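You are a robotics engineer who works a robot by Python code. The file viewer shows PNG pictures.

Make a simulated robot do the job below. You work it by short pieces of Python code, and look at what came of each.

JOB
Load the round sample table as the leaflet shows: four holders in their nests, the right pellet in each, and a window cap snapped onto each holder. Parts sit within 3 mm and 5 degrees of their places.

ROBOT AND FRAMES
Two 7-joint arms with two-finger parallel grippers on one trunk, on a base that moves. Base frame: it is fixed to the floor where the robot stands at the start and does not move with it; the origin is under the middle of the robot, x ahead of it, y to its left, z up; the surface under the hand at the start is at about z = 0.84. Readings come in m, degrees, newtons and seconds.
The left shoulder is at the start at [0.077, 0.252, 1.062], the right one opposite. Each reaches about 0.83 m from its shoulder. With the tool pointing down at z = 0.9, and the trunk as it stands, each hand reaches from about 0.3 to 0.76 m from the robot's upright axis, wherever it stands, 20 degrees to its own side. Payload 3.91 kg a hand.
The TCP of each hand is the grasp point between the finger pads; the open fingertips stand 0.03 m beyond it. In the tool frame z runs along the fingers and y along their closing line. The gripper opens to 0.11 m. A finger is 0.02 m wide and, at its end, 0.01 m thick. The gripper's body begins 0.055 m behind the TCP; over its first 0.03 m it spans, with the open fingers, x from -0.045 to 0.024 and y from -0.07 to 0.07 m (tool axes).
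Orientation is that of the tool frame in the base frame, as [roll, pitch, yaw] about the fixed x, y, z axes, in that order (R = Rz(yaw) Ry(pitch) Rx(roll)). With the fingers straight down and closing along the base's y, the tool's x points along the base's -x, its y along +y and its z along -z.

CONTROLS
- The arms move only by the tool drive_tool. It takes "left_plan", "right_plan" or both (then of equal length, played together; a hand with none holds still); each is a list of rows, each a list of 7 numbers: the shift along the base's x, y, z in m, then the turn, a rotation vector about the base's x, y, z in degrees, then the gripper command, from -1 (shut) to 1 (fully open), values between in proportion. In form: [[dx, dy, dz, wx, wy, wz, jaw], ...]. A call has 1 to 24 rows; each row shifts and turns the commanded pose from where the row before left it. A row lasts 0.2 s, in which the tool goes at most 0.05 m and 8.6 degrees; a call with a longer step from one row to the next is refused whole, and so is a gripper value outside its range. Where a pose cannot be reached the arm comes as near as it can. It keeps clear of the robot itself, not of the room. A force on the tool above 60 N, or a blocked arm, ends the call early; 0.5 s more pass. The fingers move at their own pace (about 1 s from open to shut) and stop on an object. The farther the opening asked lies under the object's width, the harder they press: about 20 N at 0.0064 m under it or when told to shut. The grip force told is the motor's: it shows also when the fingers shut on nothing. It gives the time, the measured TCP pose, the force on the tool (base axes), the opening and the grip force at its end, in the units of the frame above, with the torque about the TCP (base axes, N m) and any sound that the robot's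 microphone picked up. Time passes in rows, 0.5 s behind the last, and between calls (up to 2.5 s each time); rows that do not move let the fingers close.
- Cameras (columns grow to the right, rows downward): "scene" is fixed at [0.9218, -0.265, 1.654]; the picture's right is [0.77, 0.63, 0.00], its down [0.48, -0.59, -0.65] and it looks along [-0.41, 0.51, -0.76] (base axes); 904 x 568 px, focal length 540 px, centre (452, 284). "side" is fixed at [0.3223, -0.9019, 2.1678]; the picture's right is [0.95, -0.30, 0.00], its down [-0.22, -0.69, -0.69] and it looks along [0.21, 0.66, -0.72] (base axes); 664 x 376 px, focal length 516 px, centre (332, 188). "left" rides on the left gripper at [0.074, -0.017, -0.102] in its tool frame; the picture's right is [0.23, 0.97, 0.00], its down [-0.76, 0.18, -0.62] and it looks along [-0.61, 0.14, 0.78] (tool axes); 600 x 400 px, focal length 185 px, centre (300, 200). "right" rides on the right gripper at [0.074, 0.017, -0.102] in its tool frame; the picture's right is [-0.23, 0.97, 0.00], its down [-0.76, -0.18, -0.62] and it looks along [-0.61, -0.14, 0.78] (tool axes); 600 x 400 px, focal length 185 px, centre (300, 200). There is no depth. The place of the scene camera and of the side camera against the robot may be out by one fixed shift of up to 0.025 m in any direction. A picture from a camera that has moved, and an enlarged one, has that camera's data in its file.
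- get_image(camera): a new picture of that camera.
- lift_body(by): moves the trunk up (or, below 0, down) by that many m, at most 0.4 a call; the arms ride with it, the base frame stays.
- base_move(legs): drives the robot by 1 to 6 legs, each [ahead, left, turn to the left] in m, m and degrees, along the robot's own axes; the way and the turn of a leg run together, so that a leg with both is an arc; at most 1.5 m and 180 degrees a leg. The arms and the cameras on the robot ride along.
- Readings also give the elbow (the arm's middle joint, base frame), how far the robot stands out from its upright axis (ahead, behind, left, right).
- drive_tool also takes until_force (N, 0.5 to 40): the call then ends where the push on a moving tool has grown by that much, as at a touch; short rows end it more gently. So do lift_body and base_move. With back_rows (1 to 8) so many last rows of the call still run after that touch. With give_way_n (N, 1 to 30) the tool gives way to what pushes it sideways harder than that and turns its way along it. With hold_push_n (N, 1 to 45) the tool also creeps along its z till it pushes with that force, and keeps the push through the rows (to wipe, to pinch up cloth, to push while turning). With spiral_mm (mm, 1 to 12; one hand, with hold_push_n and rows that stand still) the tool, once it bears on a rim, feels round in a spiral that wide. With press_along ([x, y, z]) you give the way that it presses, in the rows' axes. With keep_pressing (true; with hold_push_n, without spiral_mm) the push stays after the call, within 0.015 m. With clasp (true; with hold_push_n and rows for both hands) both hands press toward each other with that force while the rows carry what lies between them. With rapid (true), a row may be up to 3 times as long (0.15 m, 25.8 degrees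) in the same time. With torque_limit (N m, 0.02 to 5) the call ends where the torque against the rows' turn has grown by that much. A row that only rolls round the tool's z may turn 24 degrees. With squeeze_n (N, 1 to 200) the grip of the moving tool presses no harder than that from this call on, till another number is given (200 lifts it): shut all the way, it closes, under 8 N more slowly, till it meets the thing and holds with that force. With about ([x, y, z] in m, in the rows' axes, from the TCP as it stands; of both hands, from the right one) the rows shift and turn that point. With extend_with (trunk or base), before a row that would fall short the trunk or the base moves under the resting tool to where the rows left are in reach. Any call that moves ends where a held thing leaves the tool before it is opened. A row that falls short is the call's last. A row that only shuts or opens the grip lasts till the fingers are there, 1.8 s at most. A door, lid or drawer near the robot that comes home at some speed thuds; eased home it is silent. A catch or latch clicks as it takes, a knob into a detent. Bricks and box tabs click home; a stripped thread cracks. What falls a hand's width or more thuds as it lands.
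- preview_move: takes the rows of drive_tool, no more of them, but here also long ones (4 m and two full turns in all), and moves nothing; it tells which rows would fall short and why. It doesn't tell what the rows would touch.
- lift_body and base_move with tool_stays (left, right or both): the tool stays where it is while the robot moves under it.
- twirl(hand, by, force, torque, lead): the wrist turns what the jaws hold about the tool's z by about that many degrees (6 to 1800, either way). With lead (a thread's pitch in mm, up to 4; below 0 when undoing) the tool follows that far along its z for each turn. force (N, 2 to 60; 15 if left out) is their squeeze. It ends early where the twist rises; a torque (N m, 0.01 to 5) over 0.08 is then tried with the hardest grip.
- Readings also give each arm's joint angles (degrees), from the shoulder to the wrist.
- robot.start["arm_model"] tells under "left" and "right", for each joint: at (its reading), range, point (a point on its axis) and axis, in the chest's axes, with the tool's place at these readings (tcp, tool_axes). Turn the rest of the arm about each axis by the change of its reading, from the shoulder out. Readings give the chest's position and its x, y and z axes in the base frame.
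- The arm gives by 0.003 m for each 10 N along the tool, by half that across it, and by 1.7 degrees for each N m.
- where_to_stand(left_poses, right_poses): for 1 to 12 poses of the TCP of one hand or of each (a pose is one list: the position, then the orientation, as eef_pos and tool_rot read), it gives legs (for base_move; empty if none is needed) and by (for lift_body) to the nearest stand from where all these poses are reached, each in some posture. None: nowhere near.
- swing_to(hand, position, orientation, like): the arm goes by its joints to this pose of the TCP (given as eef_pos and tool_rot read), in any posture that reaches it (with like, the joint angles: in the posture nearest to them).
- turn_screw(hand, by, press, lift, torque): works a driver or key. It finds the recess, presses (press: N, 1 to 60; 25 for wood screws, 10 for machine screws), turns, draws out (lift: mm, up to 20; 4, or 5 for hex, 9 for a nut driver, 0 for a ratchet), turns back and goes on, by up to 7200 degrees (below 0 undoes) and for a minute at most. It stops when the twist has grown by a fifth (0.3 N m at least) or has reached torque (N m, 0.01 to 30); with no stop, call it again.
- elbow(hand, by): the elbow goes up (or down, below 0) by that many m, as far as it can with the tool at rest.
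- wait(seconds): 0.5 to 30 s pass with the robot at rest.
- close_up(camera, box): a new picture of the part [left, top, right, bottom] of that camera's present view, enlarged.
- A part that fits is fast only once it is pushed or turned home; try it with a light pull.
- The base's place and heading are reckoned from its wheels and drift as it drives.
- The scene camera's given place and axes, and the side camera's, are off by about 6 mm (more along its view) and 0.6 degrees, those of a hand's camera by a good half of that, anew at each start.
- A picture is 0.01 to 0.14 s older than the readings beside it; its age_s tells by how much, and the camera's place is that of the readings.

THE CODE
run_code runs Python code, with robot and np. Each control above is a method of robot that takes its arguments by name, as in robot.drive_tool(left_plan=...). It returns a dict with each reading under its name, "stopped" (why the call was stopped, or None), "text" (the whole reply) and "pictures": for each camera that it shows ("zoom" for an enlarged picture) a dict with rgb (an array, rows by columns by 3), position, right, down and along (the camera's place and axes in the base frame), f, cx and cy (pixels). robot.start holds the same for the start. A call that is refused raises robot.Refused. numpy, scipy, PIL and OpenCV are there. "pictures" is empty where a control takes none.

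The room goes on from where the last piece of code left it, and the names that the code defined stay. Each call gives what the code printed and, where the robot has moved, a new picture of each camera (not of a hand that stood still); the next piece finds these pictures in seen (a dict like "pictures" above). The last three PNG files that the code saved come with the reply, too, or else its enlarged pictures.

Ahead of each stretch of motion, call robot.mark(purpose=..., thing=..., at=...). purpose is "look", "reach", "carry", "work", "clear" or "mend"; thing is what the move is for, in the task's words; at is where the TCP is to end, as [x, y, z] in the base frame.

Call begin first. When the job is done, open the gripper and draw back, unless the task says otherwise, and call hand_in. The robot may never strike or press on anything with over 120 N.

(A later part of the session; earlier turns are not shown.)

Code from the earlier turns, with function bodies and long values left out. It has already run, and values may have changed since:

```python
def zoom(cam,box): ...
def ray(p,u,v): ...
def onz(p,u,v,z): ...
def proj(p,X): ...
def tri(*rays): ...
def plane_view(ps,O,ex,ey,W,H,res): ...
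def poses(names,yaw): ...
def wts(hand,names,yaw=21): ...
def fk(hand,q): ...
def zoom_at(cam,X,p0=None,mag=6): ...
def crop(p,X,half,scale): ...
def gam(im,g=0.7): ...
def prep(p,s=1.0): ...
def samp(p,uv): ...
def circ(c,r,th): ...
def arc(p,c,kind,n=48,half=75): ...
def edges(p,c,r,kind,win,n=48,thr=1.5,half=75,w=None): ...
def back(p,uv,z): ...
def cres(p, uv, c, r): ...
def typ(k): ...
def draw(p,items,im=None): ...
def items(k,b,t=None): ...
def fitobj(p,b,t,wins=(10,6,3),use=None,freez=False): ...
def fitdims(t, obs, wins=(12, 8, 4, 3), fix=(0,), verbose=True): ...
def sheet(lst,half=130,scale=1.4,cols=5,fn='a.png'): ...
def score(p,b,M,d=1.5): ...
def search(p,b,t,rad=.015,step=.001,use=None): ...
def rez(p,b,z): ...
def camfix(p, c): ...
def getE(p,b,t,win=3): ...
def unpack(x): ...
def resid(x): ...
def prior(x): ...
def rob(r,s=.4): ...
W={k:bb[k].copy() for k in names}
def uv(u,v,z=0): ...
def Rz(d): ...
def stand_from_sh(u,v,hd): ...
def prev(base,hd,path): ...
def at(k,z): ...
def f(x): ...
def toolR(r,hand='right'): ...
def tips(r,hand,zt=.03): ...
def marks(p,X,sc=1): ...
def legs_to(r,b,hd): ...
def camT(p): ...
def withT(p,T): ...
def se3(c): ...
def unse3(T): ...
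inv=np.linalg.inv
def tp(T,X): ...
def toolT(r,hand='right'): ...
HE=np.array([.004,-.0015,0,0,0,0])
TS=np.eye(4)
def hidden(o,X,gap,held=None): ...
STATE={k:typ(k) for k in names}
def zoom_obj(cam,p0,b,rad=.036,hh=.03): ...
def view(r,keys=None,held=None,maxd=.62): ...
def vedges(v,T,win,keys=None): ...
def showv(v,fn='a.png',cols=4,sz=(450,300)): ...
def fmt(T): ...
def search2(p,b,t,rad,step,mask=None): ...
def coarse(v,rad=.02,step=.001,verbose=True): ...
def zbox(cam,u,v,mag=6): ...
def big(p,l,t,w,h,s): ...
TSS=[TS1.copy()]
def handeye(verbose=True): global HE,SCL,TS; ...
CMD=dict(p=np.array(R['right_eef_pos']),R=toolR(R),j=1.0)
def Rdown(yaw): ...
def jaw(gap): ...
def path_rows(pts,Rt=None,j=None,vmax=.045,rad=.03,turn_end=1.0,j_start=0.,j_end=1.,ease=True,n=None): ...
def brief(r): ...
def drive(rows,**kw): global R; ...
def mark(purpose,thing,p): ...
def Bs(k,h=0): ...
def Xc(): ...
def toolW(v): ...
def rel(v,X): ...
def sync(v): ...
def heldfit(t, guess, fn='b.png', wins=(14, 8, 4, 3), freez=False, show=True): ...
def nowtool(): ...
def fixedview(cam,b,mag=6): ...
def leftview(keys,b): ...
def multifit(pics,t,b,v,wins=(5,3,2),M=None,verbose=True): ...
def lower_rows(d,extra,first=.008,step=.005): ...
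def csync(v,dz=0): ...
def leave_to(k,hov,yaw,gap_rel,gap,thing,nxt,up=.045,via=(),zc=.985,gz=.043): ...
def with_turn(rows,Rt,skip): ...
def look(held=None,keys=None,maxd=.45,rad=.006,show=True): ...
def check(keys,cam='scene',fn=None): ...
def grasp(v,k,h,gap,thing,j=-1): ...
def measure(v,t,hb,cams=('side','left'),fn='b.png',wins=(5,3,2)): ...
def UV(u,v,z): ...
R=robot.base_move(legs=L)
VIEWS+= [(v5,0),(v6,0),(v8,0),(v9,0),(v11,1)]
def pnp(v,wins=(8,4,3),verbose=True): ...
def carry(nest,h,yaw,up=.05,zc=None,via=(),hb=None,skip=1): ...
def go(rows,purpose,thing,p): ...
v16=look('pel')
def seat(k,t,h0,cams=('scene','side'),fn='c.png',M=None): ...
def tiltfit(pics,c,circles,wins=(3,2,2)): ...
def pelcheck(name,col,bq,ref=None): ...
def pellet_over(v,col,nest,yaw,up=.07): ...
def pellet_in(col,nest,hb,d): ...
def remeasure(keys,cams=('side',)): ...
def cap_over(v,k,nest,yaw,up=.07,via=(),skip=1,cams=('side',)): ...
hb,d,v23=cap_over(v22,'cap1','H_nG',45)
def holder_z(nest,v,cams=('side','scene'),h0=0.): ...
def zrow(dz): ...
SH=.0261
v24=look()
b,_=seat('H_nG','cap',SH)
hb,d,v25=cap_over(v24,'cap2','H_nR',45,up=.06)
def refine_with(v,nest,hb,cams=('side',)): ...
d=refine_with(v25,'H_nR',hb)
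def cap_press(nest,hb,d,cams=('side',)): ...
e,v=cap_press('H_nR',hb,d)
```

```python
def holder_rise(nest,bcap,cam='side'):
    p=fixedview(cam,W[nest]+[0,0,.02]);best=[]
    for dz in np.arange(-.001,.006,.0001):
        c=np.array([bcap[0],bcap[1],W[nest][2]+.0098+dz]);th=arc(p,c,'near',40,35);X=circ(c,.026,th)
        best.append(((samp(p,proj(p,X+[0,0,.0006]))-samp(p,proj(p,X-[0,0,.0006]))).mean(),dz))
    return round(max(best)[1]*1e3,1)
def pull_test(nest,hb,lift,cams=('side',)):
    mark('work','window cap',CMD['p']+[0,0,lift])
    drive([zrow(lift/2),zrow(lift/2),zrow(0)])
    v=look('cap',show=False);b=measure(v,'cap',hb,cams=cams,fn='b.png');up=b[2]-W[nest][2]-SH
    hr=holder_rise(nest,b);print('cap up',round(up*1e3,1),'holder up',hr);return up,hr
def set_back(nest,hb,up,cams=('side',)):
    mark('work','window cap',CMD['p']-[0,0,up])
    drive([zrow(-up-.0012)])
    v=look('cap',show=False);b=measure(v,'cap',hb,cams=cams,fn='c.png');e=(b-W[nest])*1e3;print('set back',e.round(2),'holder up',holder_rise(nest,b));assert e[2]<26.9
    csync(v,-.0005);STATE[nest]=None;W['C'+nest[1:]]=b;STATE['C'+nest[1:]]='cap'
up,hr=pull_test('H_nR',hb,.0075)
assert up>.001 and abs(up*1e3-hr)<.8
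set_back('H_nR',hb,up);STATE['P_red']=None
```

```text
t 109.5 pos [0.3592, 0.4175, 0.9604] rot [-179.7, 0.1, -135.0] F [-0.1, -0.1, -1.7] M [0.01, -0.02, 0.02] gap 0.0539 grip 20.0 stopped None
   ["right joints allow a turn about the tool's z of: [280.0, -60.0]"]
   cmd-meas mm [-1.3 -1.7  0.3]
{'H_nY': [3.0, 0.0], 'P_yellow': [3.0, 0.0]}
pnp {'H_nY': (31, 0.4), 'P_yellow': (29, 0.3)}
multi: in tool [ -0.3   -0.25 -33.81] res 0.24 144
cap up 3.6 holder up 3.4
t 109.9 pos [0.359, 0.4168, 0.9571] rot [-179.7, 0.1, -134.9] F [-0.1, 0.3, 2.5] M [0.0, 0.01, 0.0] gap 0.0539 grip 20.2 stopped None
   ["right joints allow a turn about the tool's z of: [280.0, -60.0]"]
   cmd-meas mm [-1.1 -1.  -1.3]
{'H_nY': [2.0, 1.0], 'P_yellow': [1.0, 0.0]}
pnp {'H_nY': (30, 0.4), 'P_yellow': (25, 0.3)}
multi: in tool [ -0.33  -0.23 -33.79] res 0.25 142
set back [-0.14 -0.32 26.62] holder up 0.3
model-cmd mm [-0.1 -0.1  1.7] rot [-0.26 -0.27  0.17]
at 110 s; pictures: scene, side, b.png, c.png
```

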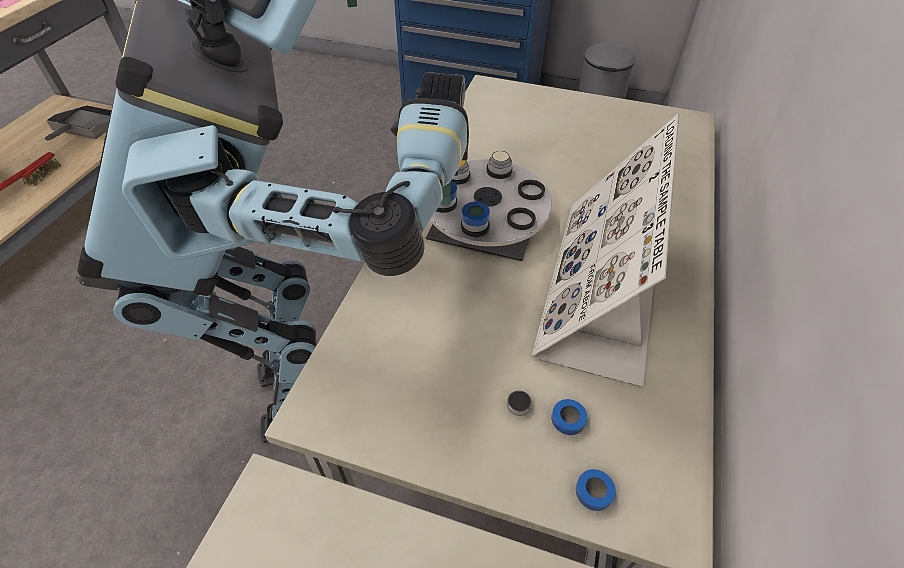

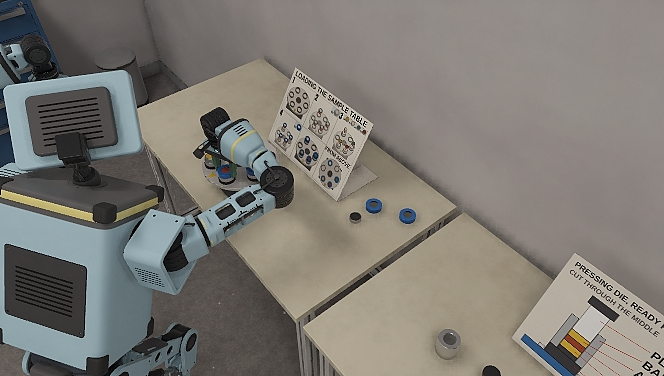

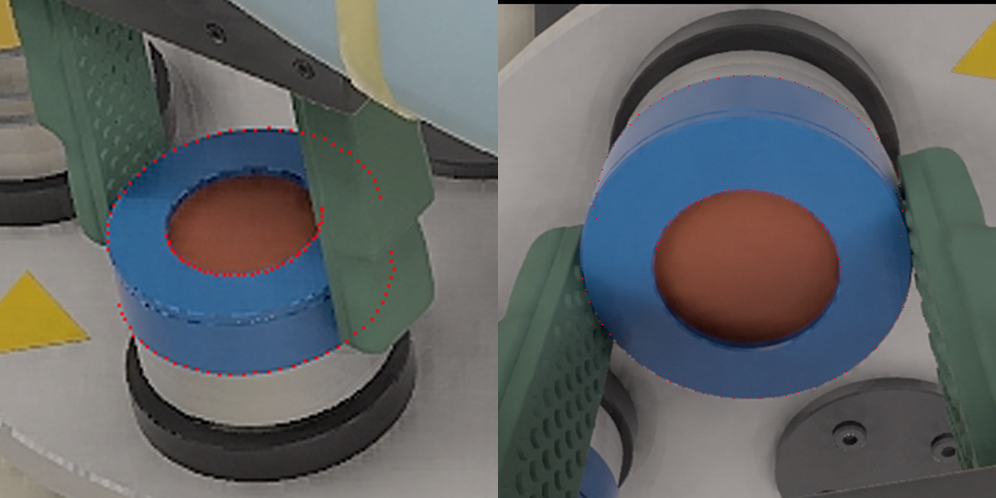

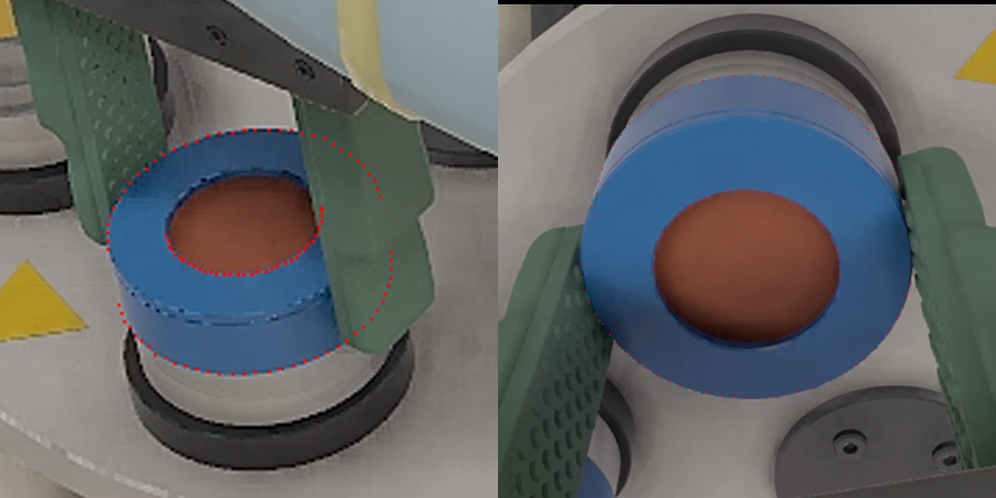

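```python
mark('clear','window cap',CMD['p']+[0,0,.05])
drive([[0,0,0,0,0,0,jaw(.07)]])
drive(path_rows([CMD['p']+[0,0,.05]],None,jaw(.074),n=3))
bF2=stand_from_sh(.33,-.11,55)
L=legs_to(R,tp(TS,bF2),R['robot x, y, heading'][2]);print(R['robot x, y, heading'],L)
mark('reach','window cap',Bs('cap3',.0335))
R=robot.base_move(legs=L);brief(R);print(R['robot x, y, heading'],R['chest position'])
v26=view(R,maxd=.62);v26['free']=True;coarse(v26,.02,.001);pnp(v26,(8,4,3));showv(v26)
TSS.append(v26['Tc']@se3(HE)@inv(v26['T']));VIEWS+=[(v16,1),(v23,1),(v26,2)];handeye()
```

```text
t 110.5 pos [0.3589, 0.4171, 0.9562] rot [-179.7, 0.1, -134.9] F [-0.2, -0.1, -1.1] M [-0.01, -0.01, 0.03] gap 0.0701 grip 0.0 stopped None
   ["right joints allow a turn about the tool's z of: [280.0, -60.0]"]
   cmd-meas mm [-1.1 -1.4  0.8]
t 111.8 pos [0.3593, 0.4157, 1.0061] rot [-179.8, 0.2, -134.9] F [0.1, 0.7, 0.3] M [0.0, 0.0, 0.0] gap 0.0739 grip 0.1 stopped None
   ["right joints allow a turn about the tool's z of: [280.0, -70.0]"]
   cmd-meas mm [-1.5 -0.   0.9]
[-0.0756, 0.105, 56.1] [[0.0940508307785082, -0.14097265361344088, 0.0]]
t 114.2 pos [0.5333, 0.4169, 1.0047] rot [-179.7, 0.1, -134.9] F [0.3, -0.3, -0.4] M [-0.02, -0.01, -0.01] gap 0.0739 grip 0.0 stopped None
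[0.0926, 0.1098, 56.5] [0.1306, 0.1562, 1.078]
{'black': [5.0, 2.0], 'cap3': [6.0, 2.0], 'cap4': [6.0, 2.0], 'n4': [6.0, 1.0], 'n5': [6.0, 1.0], 'H_nC': [6.0, 1.0], 'P_cream': [6.0, 1.0], 'C_nG': [6.0, 1.0]}
pnp {'black': (66, 0.4), 'cap3': (60, 0.4), 'cap4': (60, 0.9), 'n4': (46, 0.7), 'n5': (78, 0.4), 'H_nC': (39, 0.5), 'P_cream': (40, 0.4), 'C_nG': (20, 0.2)}
HE [ 3.7 -0.9 -2.4] mm [-0.09 -0.12 -0.02] deg hw 9.63 scale -0.0026 corners [[-0.0, -0.0], [0.4, 2.2], [-0.1, -0.1], [-0.5, -1.6]]
TS [2.7 5.  0.3] mm [0.06 0.06 1.2 ] deg [-2.3 16.2 -0. ]
TS [0.3 3.3 0.4] mm [0.01 0.01 1.34] deg [-6.3 16.7  0.4]
TS [6.1 4.7 0.3] mm [ 0.04 -0.01  1.36] deg [-0.9 17.8  0.5]
 view [-0.5 -0.5 -0.1] [-0.03 -0.09 -0.  ]
 view [ 0.8 -0.1 -0.1] [-0.04 -0.08  0.12]
 view [-0.7  0.2 -0.1] [ 0.1  -0.06  0.01]
 view [ 0.2 -0.5 -0.1] [-0.03 -0.01 -0.13]
 view [0.5 0.2 0.2] [-0.01  0.02 -0.01]
 view [ 0.  0. -0.] [ 0.04  0.07 -0.  ]
at 114 s; pictures: scene, right, left, side, a.png
```

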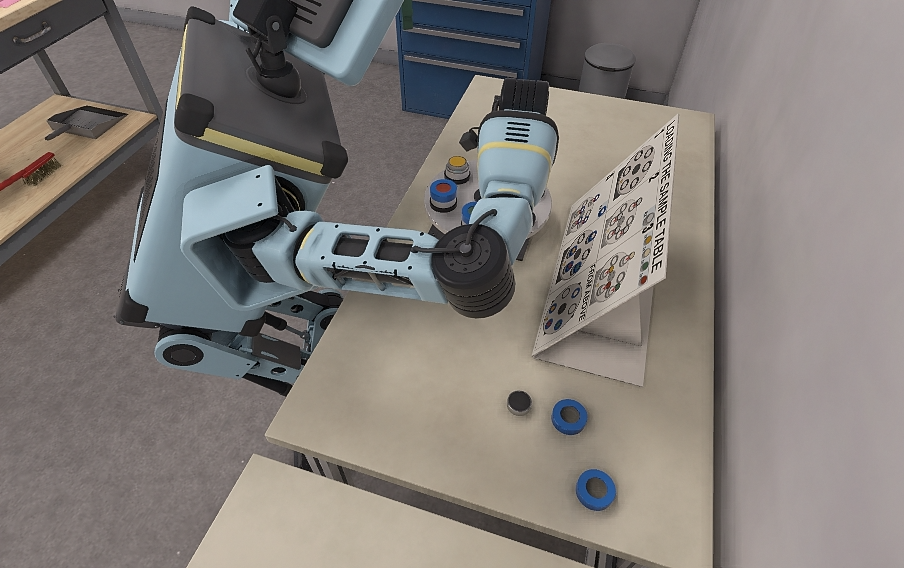

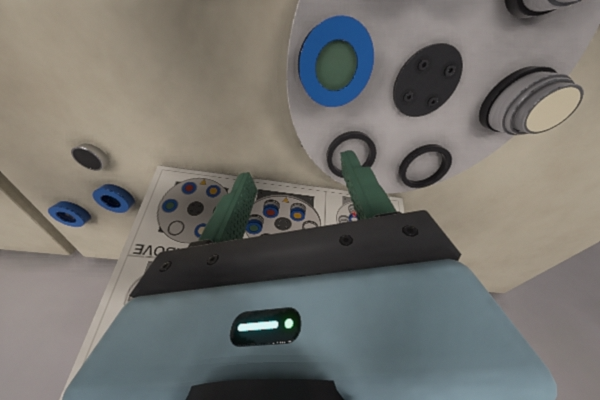

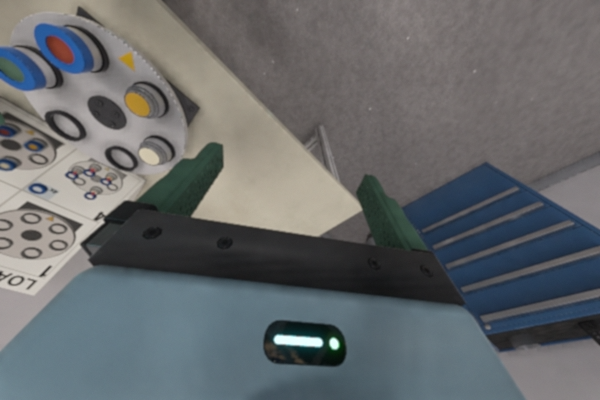

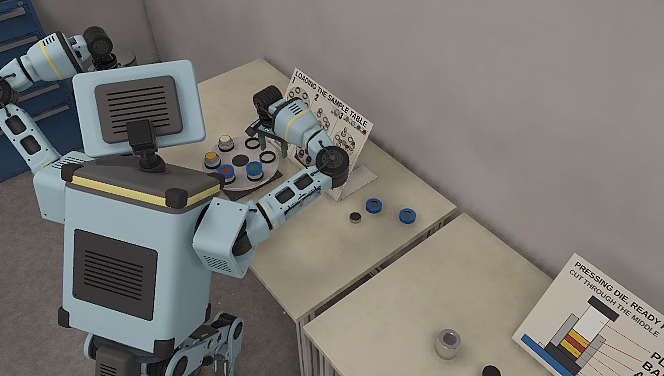

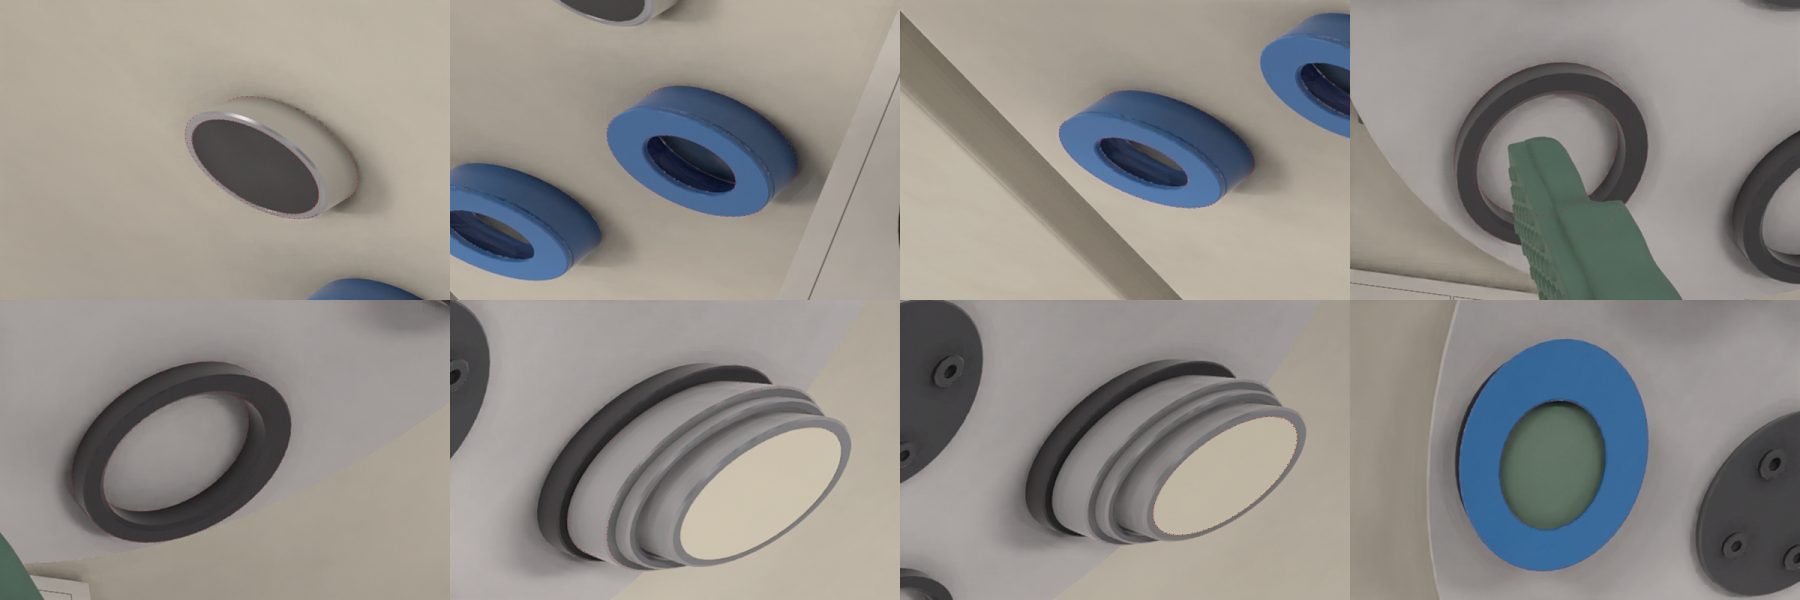

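```python
csync(v26);CMD['R']=Rdown(45.2)
end=Bs('cap3',.062)
rows=path_rows([UV(.665,-.06,.985),UV(.745,-.155,.955),end+[0,-.003,.03],end],Rdown(22.7),jaw(.072),turn_end=.6,vmax=.042)
go(rows,'reach','window cap',Bs('cap3',.0335))
v27=look();csync(v27)
remeasure(['H_nC','H_nY'],('side','scene'))
```

```text
model-cmd mm [174.8   0.4  -0. ] rot [-0.11 -0.19  0.1 ]
13 every row is in reach
t 117.4 pos [0.8219, 0.1994, 0.901] rot [-179.9, 0.1, -157.4] F [0.5, 0.2, -0.2] M [0.0, 0.02, -0.02] gap 0.0726 grip 0.2 stopped None
   ["right joints allow a turn about the tool's z of: [300.0, -30.0]"]
   cmd-meas mm [0.2 1.2 0.6]
[121.7, 78.3, -86.5, 88.0, -90.3, 93.6, -136.6] [0.671, -0.068, 1.0727]
{'black': [-0.0, 1.0], 'cap3': [-0.0, 1.0]}
pnp {'black': (40, 0.3), 'cap3': (59, 0.2)}
model-cmd mm [ 0.8 -1.3 -0.8] rot [-0.16  0.01 -0.02]
H_nC moved [ 0.01 -0.06] from nest [0.68 0.41] 0.26 192
H_nY moved [-0.05 -0.08] from nest [-0.16  0.75] 0.25 191
at 117 s; pictures: scene, right, side, a.png
```

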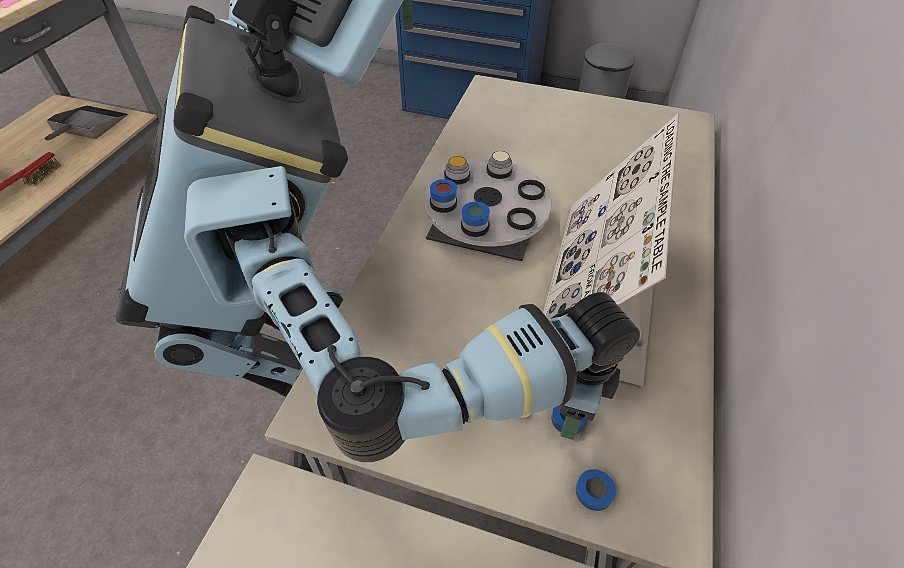

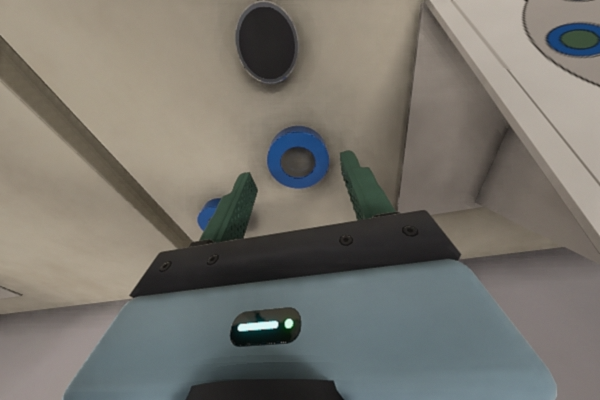

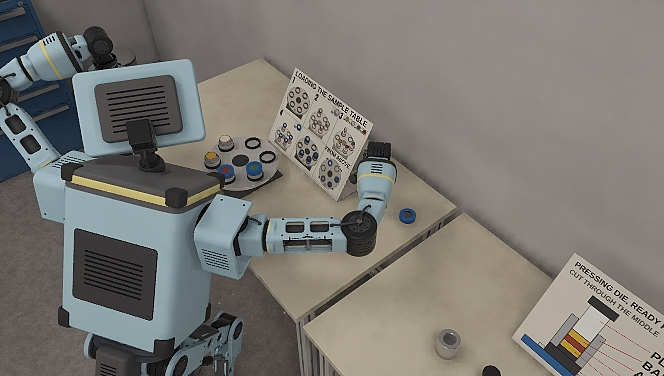

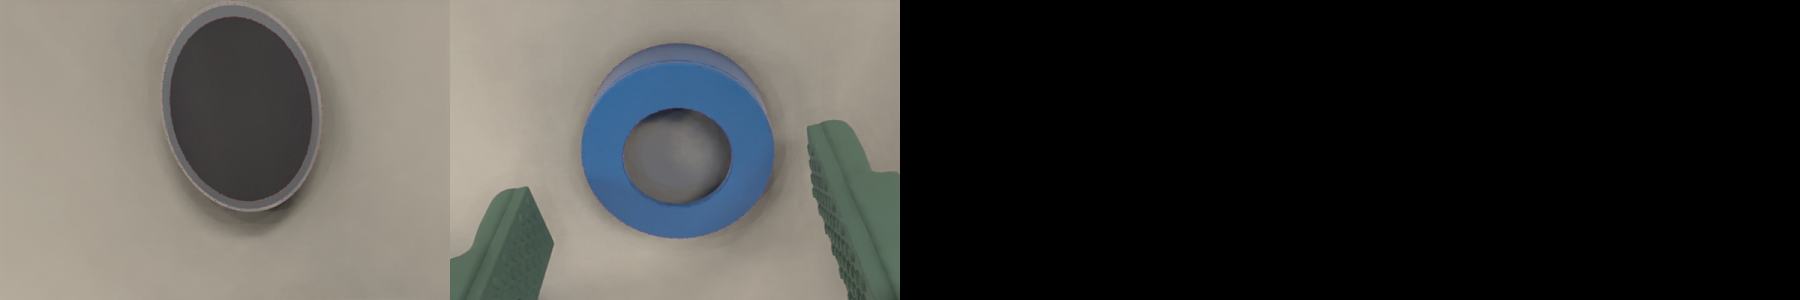

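```python
hb,d,v28=cap_over(v27,'cap3','H_nC',55,up=.045,via=[UV(.745,-.155,.955),UV(.63,-.05,.998)],skip=4)
d=refine_with(v28,'H_nC',hb)
```

```text
grasp delta [ -0.8   1.3 -27.7]
t 119.2 pos [0.8223, 0.201, 0.8734] rot [-179.8, 0.3, -157.4] F [-0.7, 0.2, -0.2] M [-0.03, -0.01, -0.01] gap 0.0541 grip 20.4 stopped None
   ["right joints allow a turn about the tool's z of: [300.0, -30.0]"]
   cmd-meas mm [-0.1 -0.4 -0.3]
held [ -0.83  -0.32 -33.97] res 0.24 89
19 every row is in reach
t 123.4 pos [0.3841, 0.5854, 0.9781] rot [-179.8, 0.3, -125.1] F [0.3, -0.4, -0.5] M [0.01, -0.04, 0.0] gap 0.0541 grip 21.1 stopped None
   ["right joints allow a turn about the tool's z of: [290.0, -60.0]"]
   cmd-meas mm [ 0.8 -1.6  1.2]
[131.6, 2.4, -84.6, 67.6, -83.9, 98.8, -112.5] [0.5198, 0.3134, 1.1179]
{'n4': [-1.0, -2.0], 'n5': [-1.0, -2.0], 'H_nY': [0.0, -2.0], 'P_yellow': [0.0, -2.0], 'C_nG': [-1.0, -1.0]}
pnp {'n4': (80, 0.3), 'n5': (27, 0.3), 'P_yellow': (22, 0.0), 'C_nG': (44, 0.5)}
model-cmd mm [-1.2  1.1 -0.1] rot [ 0.17 -0.22 -0.12]
multi: in tool [ -0.97  -0.27 -33.85] res 0.25 158
d [  1.22  -1.05 -21.92]
pnp {'n4': (80, 0.3), 'n5': (27, 0.4), 'P_yellow': (22, 0.0), 'C_nG': (44, 0.5), 'H_nC': (21, 0.7)}
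multi: in tool [ -0.95  -0.27 -33.89] res 0.24 158
d [  1.24  -1.08 -21.9 ]
at 123 s; pictures: scene, right, side, a.png, b.png
```

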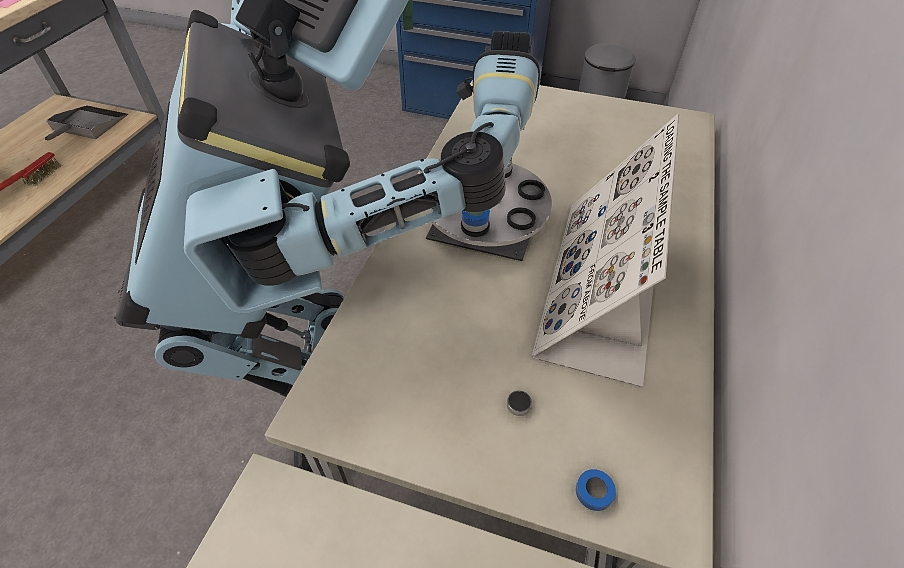

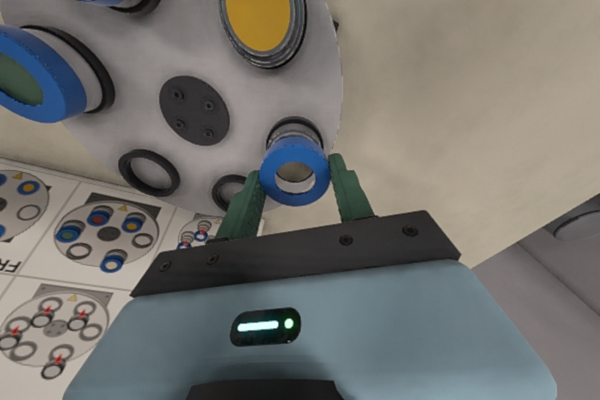

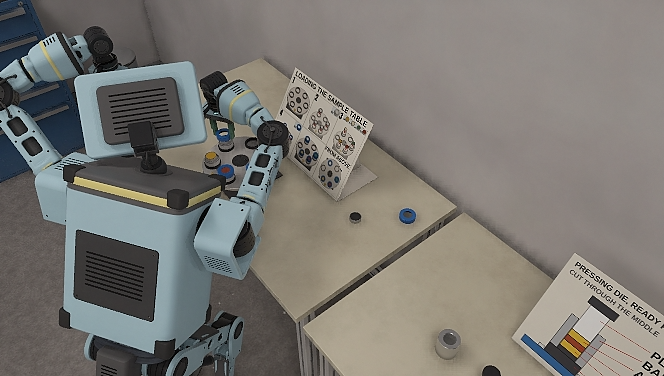

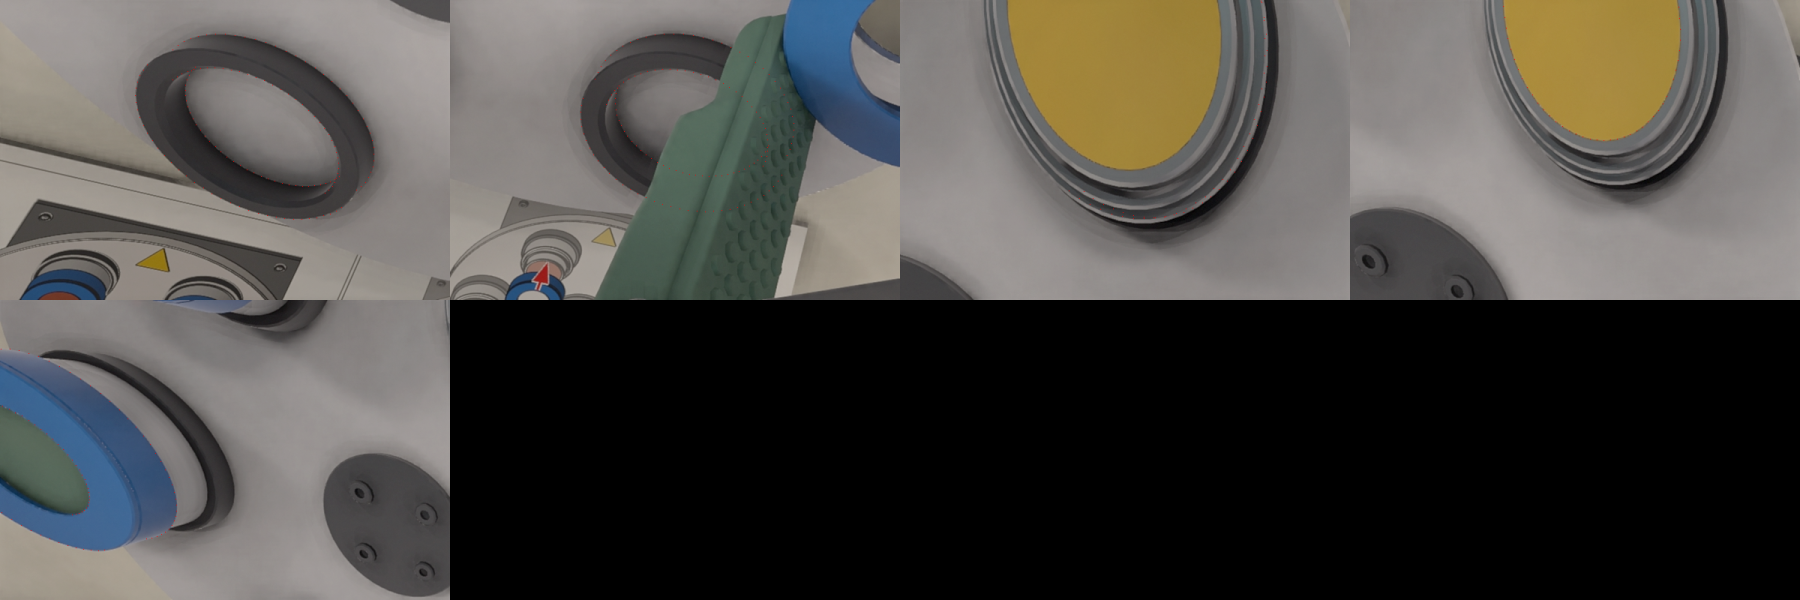

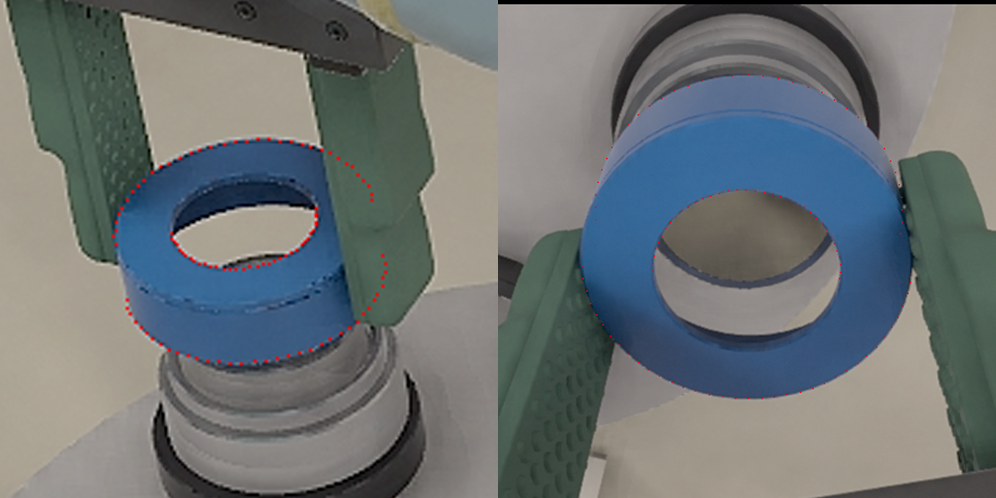

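```python
e,v=cap_press('H_nC',hb,d)
assert 'snap' in R['text'] and e[2]<27
lift=.003+R['right_wrist_force'][2]*.0005
up,hr=pull_test('H_nC',hb,lift)
assert up>.001 and abs(up*1e3-hr)<.8
set_back('H_nC',hb,up);STATE['P_cream']=None
```

```text
t 125.2 pos [0.3855, 0.5835, 0.9567] rot [-179.9, 0.4, -125.2] F [-1.1, -0.7, 8.6] M [-0.02, -0.06, -0.03] gap 0.0541 grip 20.1 stopped None
   ["right joints allow a turn about the tool's z of: [300.0, -60.0]", 'heard: snap']
   cmd-meas mm [-0.6  0.3 -3.4]
{'n4': [-0.0, 0.0], 'n5': [-1.0, -0.0], 'H_nY': [1.0, -1.0], 'P_yellow': [1.0, -1.0]}
pnp {'n4': (78, 0.3), 'n5': (21, 0.4), 'P_yellow': (20, 0.2)}
multi: in tool [ -0.95  -0.3  -33.9 ] res 0.25 158
on holder [ 0.18  0.   26.36]
t 125.9 pos [0.3859, 0.5842, 0.958] rot [-179.9, 0.0, -125.1] F [-1.6, -1.3, -2.4] M [-0.05, 0.09, -0.03] gap 0.0541 grip 20.9 stopped None
   ["right joints allow a turn about the tool's z of: [290.0, -60.0]"]
   cmd-meas mm [-1.  -0.4  2.6]
{'n4': [-1.0, -3.0], 'n5': [-2.0, -2.0], 'H_nY': [-1.0, -3.0], 'P_yellow': [-1.0, -3.0], 'C_nG': [-1.0, -3.0]}
pnp {'n4': (78, 0.3), 'n5': (22, 0.5), 'P_yellow': (20, 0.2), 'C_nG': (25, 0.5)}
multi: in tool [ -0.87  -0.28 -33.98] res 0.26 158
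cap up 1.8 holder up 1.9
t 126.5 pos [0.3849, 0.5848, 0.9573] rot [-179.9, 0.3, -125.1] F [-0.7, -0.5, -1.1] M [-0.02, -0.03, -0.01] gap 0.0541 grip 19.8 stopped None
   ["right joints allow a turn about the tool's z of: [300.0, -60.0]"]
   cmd-meas mm [-0.  -1.   0.3]
{'n4': [-0.0, 0.0], 'n5': [-1.0, 0.0], 'H_nY': [1.0, -3.0], 'P_yellow': [-1.0, 0.0]}
pnp {'n4': (80, 0.4), 'n5': (21, 0.6), 'P_yellow': (20, 0.2)}
multi: in tool [ -0.95  -0.25 -33.88] res 0.27 158
set back [ 0.37  0.45 26.55] holder up 0.4
model-cmd mm [0.4 0.5 0.2] rot [ 0.04 -0.18 -0.15]
at 126 s; pictures: scene, right, side, a.png, b.png, c.png
```

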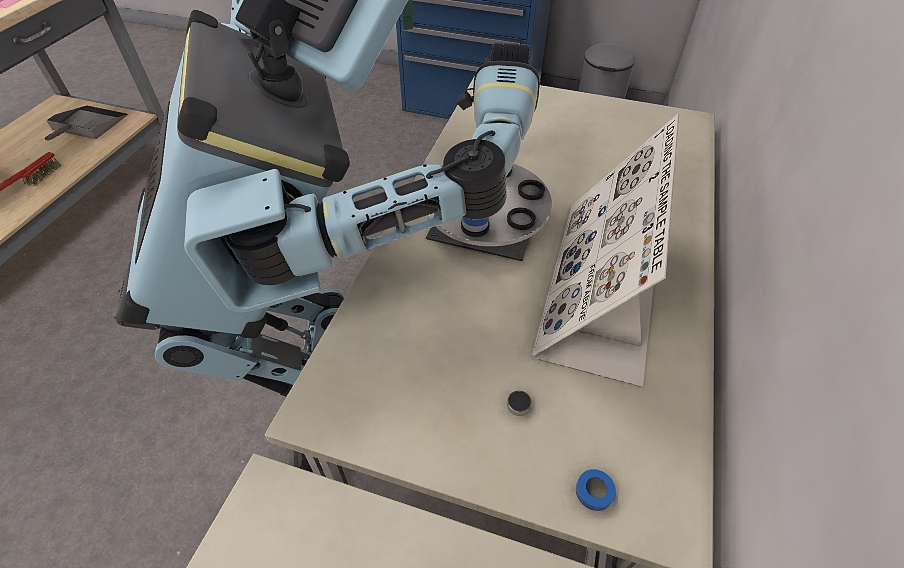

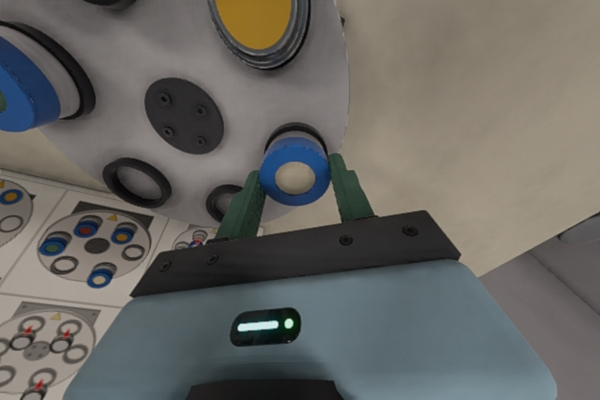

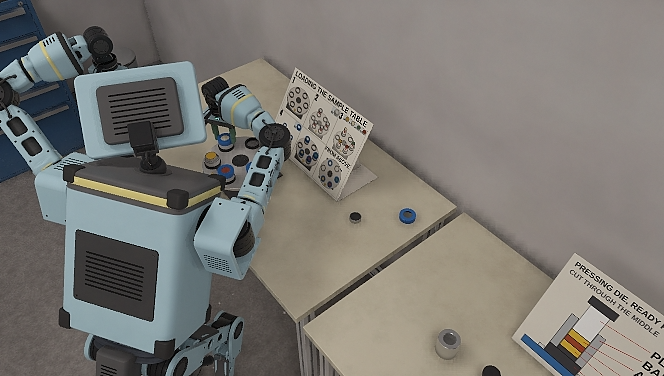

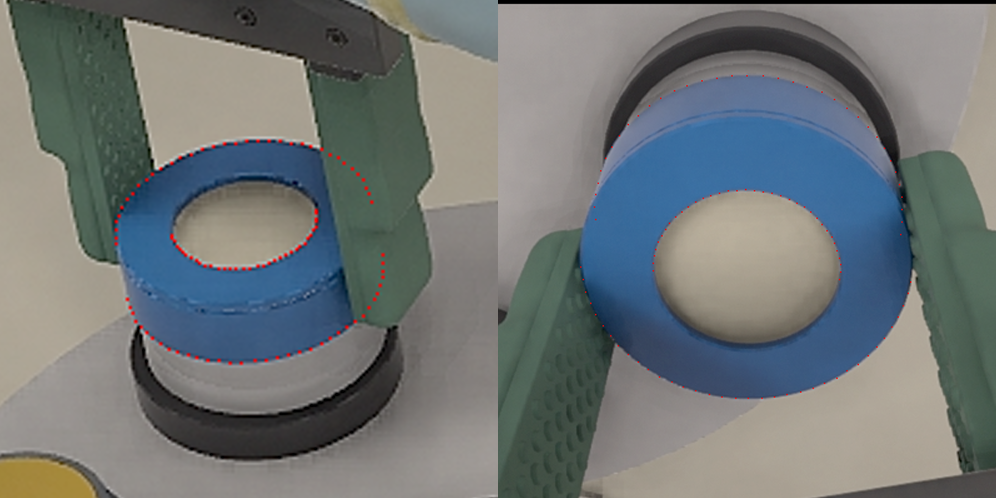

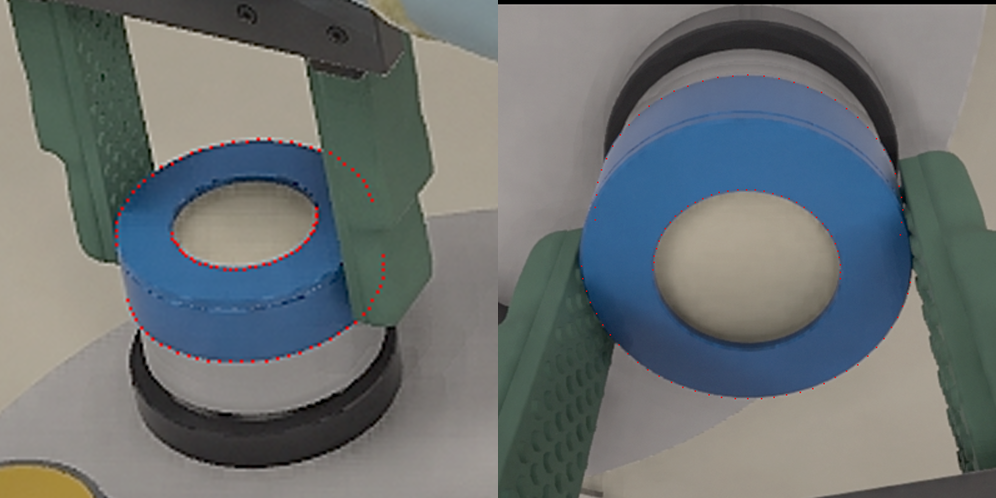

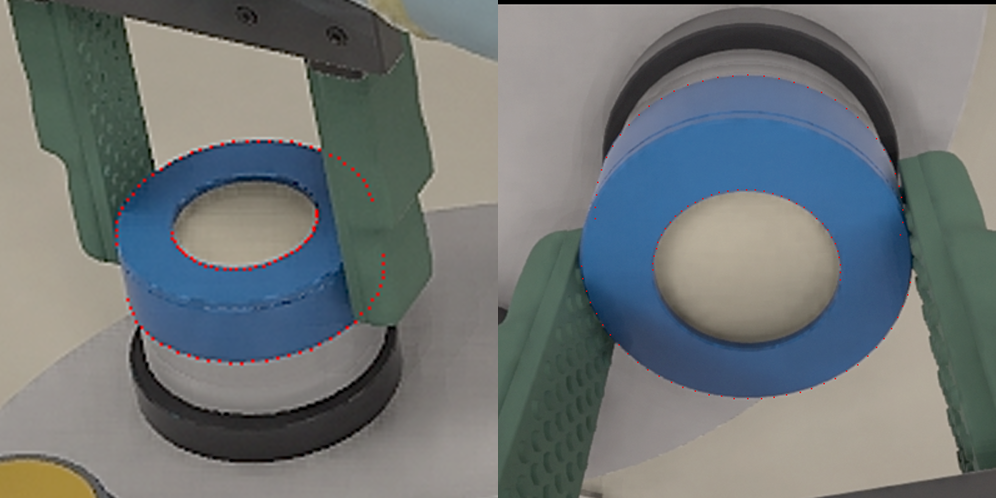

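```python
rows=leave_to('cap4',.062,22.7,.07,.074,'window cap','window cap',up=.04,zc=1.0,gz=.0335,via=[UV(.62,-.03,1.0),UV(.74,-.18,.965)])
v29=look();csync(v29)
b,_=seat('H_nC','cap',SH);W['C_nC']=b
b,_=seat('H_nR','cap',SH,fn='b.png');W['C_nR']=b
remeasure(['H_nY'],('side','scene'))
```

```text
t 127.0 pos [0.385, 0.5849, 0.9574] rot [-179.9, 0.3, -125.1] F [-0.1, 0.4, -0.5] M [-0.02, -0.02, -0.01] gap 0.0701 grip 0.1 stopped None
   ["right joints allow a turn about the tool's z of: [300.0, -60.0]"]
   cmd-meas mm [ 0.2 -0.6 -0.1]
20 every row is in reach
t 131.6 pos [0.9149, 0.1268, 0.9002] rot [-179.6, 0.2, -157.4] F [-0.6, 0.3, -0.6] M [-0.05, 0.03, -0.01] gap 0.0731 grip 0.1 stopped None
   ["right joints allow a turn about the tool's z of: [330.0, -10.0]"]
   cmd-meas mm [ 0.  -0.3  1.4]
[122.0, 77.4, -84.0, 64.9, -93.0, 95.1, -159.0] [0.6725, -0.0617, 1.0663]
{'cap4': [-1.0, -1.0]}
pnp {'cap4': (58, 0.2)}
model-cmd mm [ 1.4 -0.4  0.9] rot [-0.36 -0.23 -0.06]
H_nC cap [ 1.200e-01 -1.000e-02  2.641e+01] 0.25 192
H_nR cap [ 0.03 -0.18 26.31] 0.25 179
H_nY moved [0.03 0.01] from nest [-0.13  0.76] 0.25 192
at 132 s; pictures: scene, right, side, a.png, c.png, b.png
```

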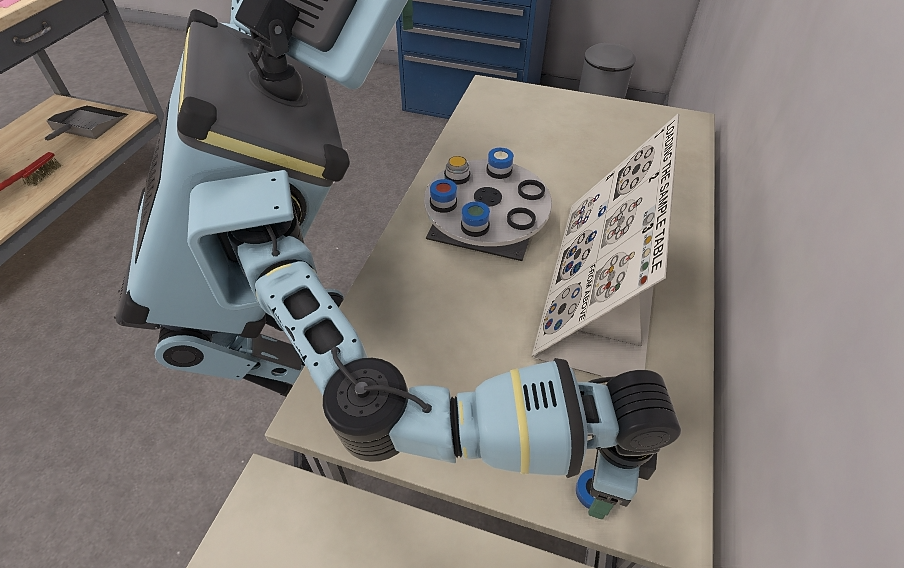

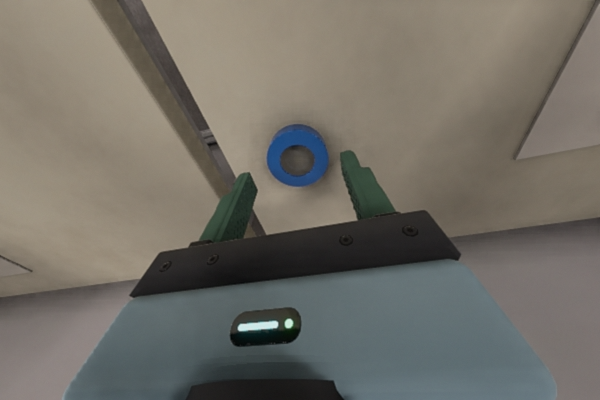

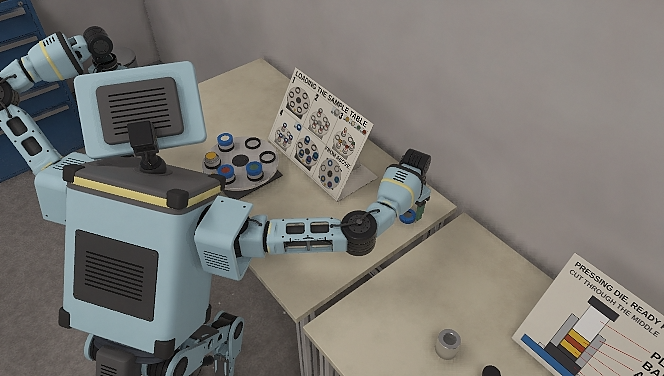

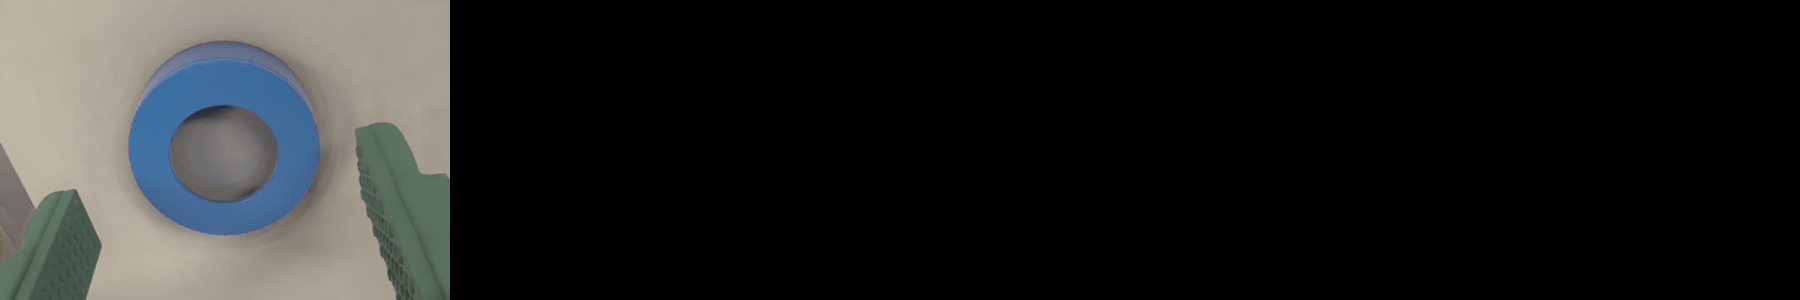

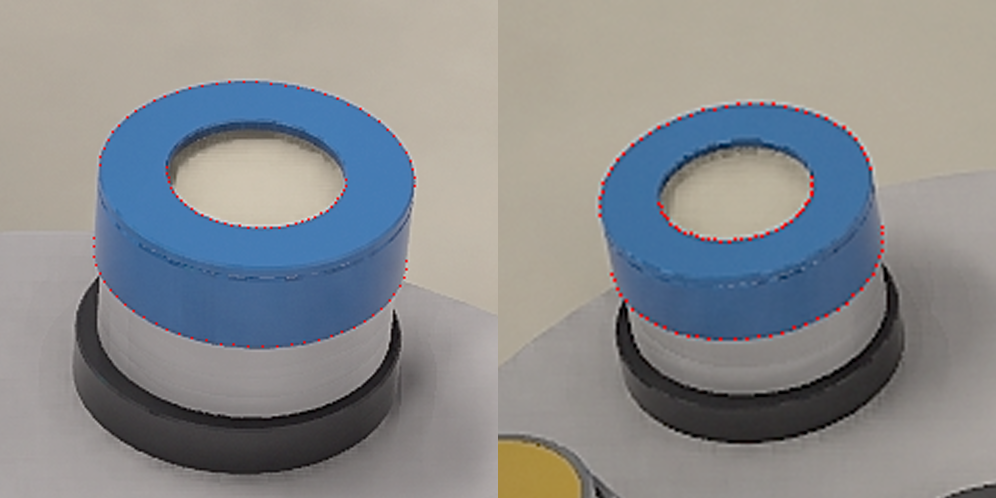

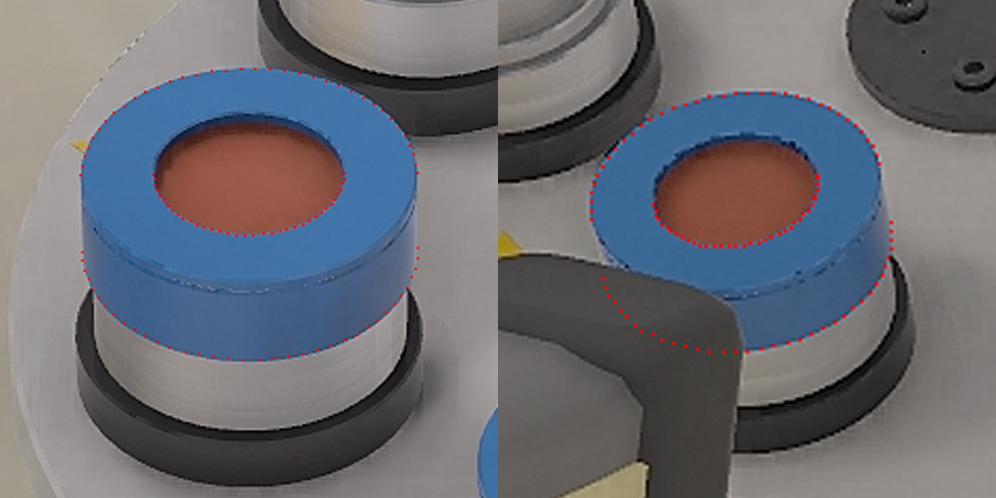

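```python
hb,d,v30=cap_over(v29,'cap4','H_nY',55,up=.045,via=[UV(.74,-.18,.96),UV(.61,-.03,.998)],skip=4)
d=refine_with(v30,'H_nY',hb)
```

```text
grasp delta [ -1.4   0.5 -29.4]
t 133.6 pos [0.9139, 0.1277, 0.8709] rot [-179.5, 0.2, -157.4] F [1.0, -0.2, 0.3] M [-0.01, -0.02, 0.04] gap 0.0535 grip 20.2 stopped None
   ["right joints allow a turn about the tool's z of: [330.0, -10.0]"]
   cmd-meas mm [ 1.  -1.2  2.2]
held [ -0.34  -0.33 -32.93] res 0.25 88
21 every row is in reach
t 138.3 pos [0.3242, 0.5076, 0.9771] rot [-179.8, 0.1, -125.3] F [-1.2, 0.2, -0.3] M [0.01, 0.03, -0.02] gap 0.0535 grip 20.4 stopped None
   ["right joints allow a turn about the tool's z of: [280.0, -80.0]"]
   cmd-meas mm [ 1.5 -0.6  1.1]
[131.5, 7.3, -82.6, 91.5, -80.6, 98.3, -93.0] [0.5449, 0.2967, 1.1187]
{'n4': [0.0, 1.0], 'C_nG': [0.0, 1.0], 'C_nR': [1.0, 1.0]}
pnp {'n4': (40, 0.3), 'C_nG': (60, 0.4), 'C_nR': (60, 0.2)}
model-cmd mm [-0.5  0.4 -0.1] rot [-0.03 -0.13 -0.33]
multi: in tool [ -0.56  -0.21 -32.4 ] res 0.27 151
d [  0.68  -0.3  -22.36]
pnp {'n4': (40, 0.3), 'C_nG': (60, 0.5), 'C_nR': (60, 0.2), 'H_nY': (20, 0.5)}
multi: in tool [ -0.49  -0.24 -32.54] res 0.25 152
d [  0.65  -0.38 -22.31]
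at 138 s; pictures: scene, right, side, a.png, b.png
```

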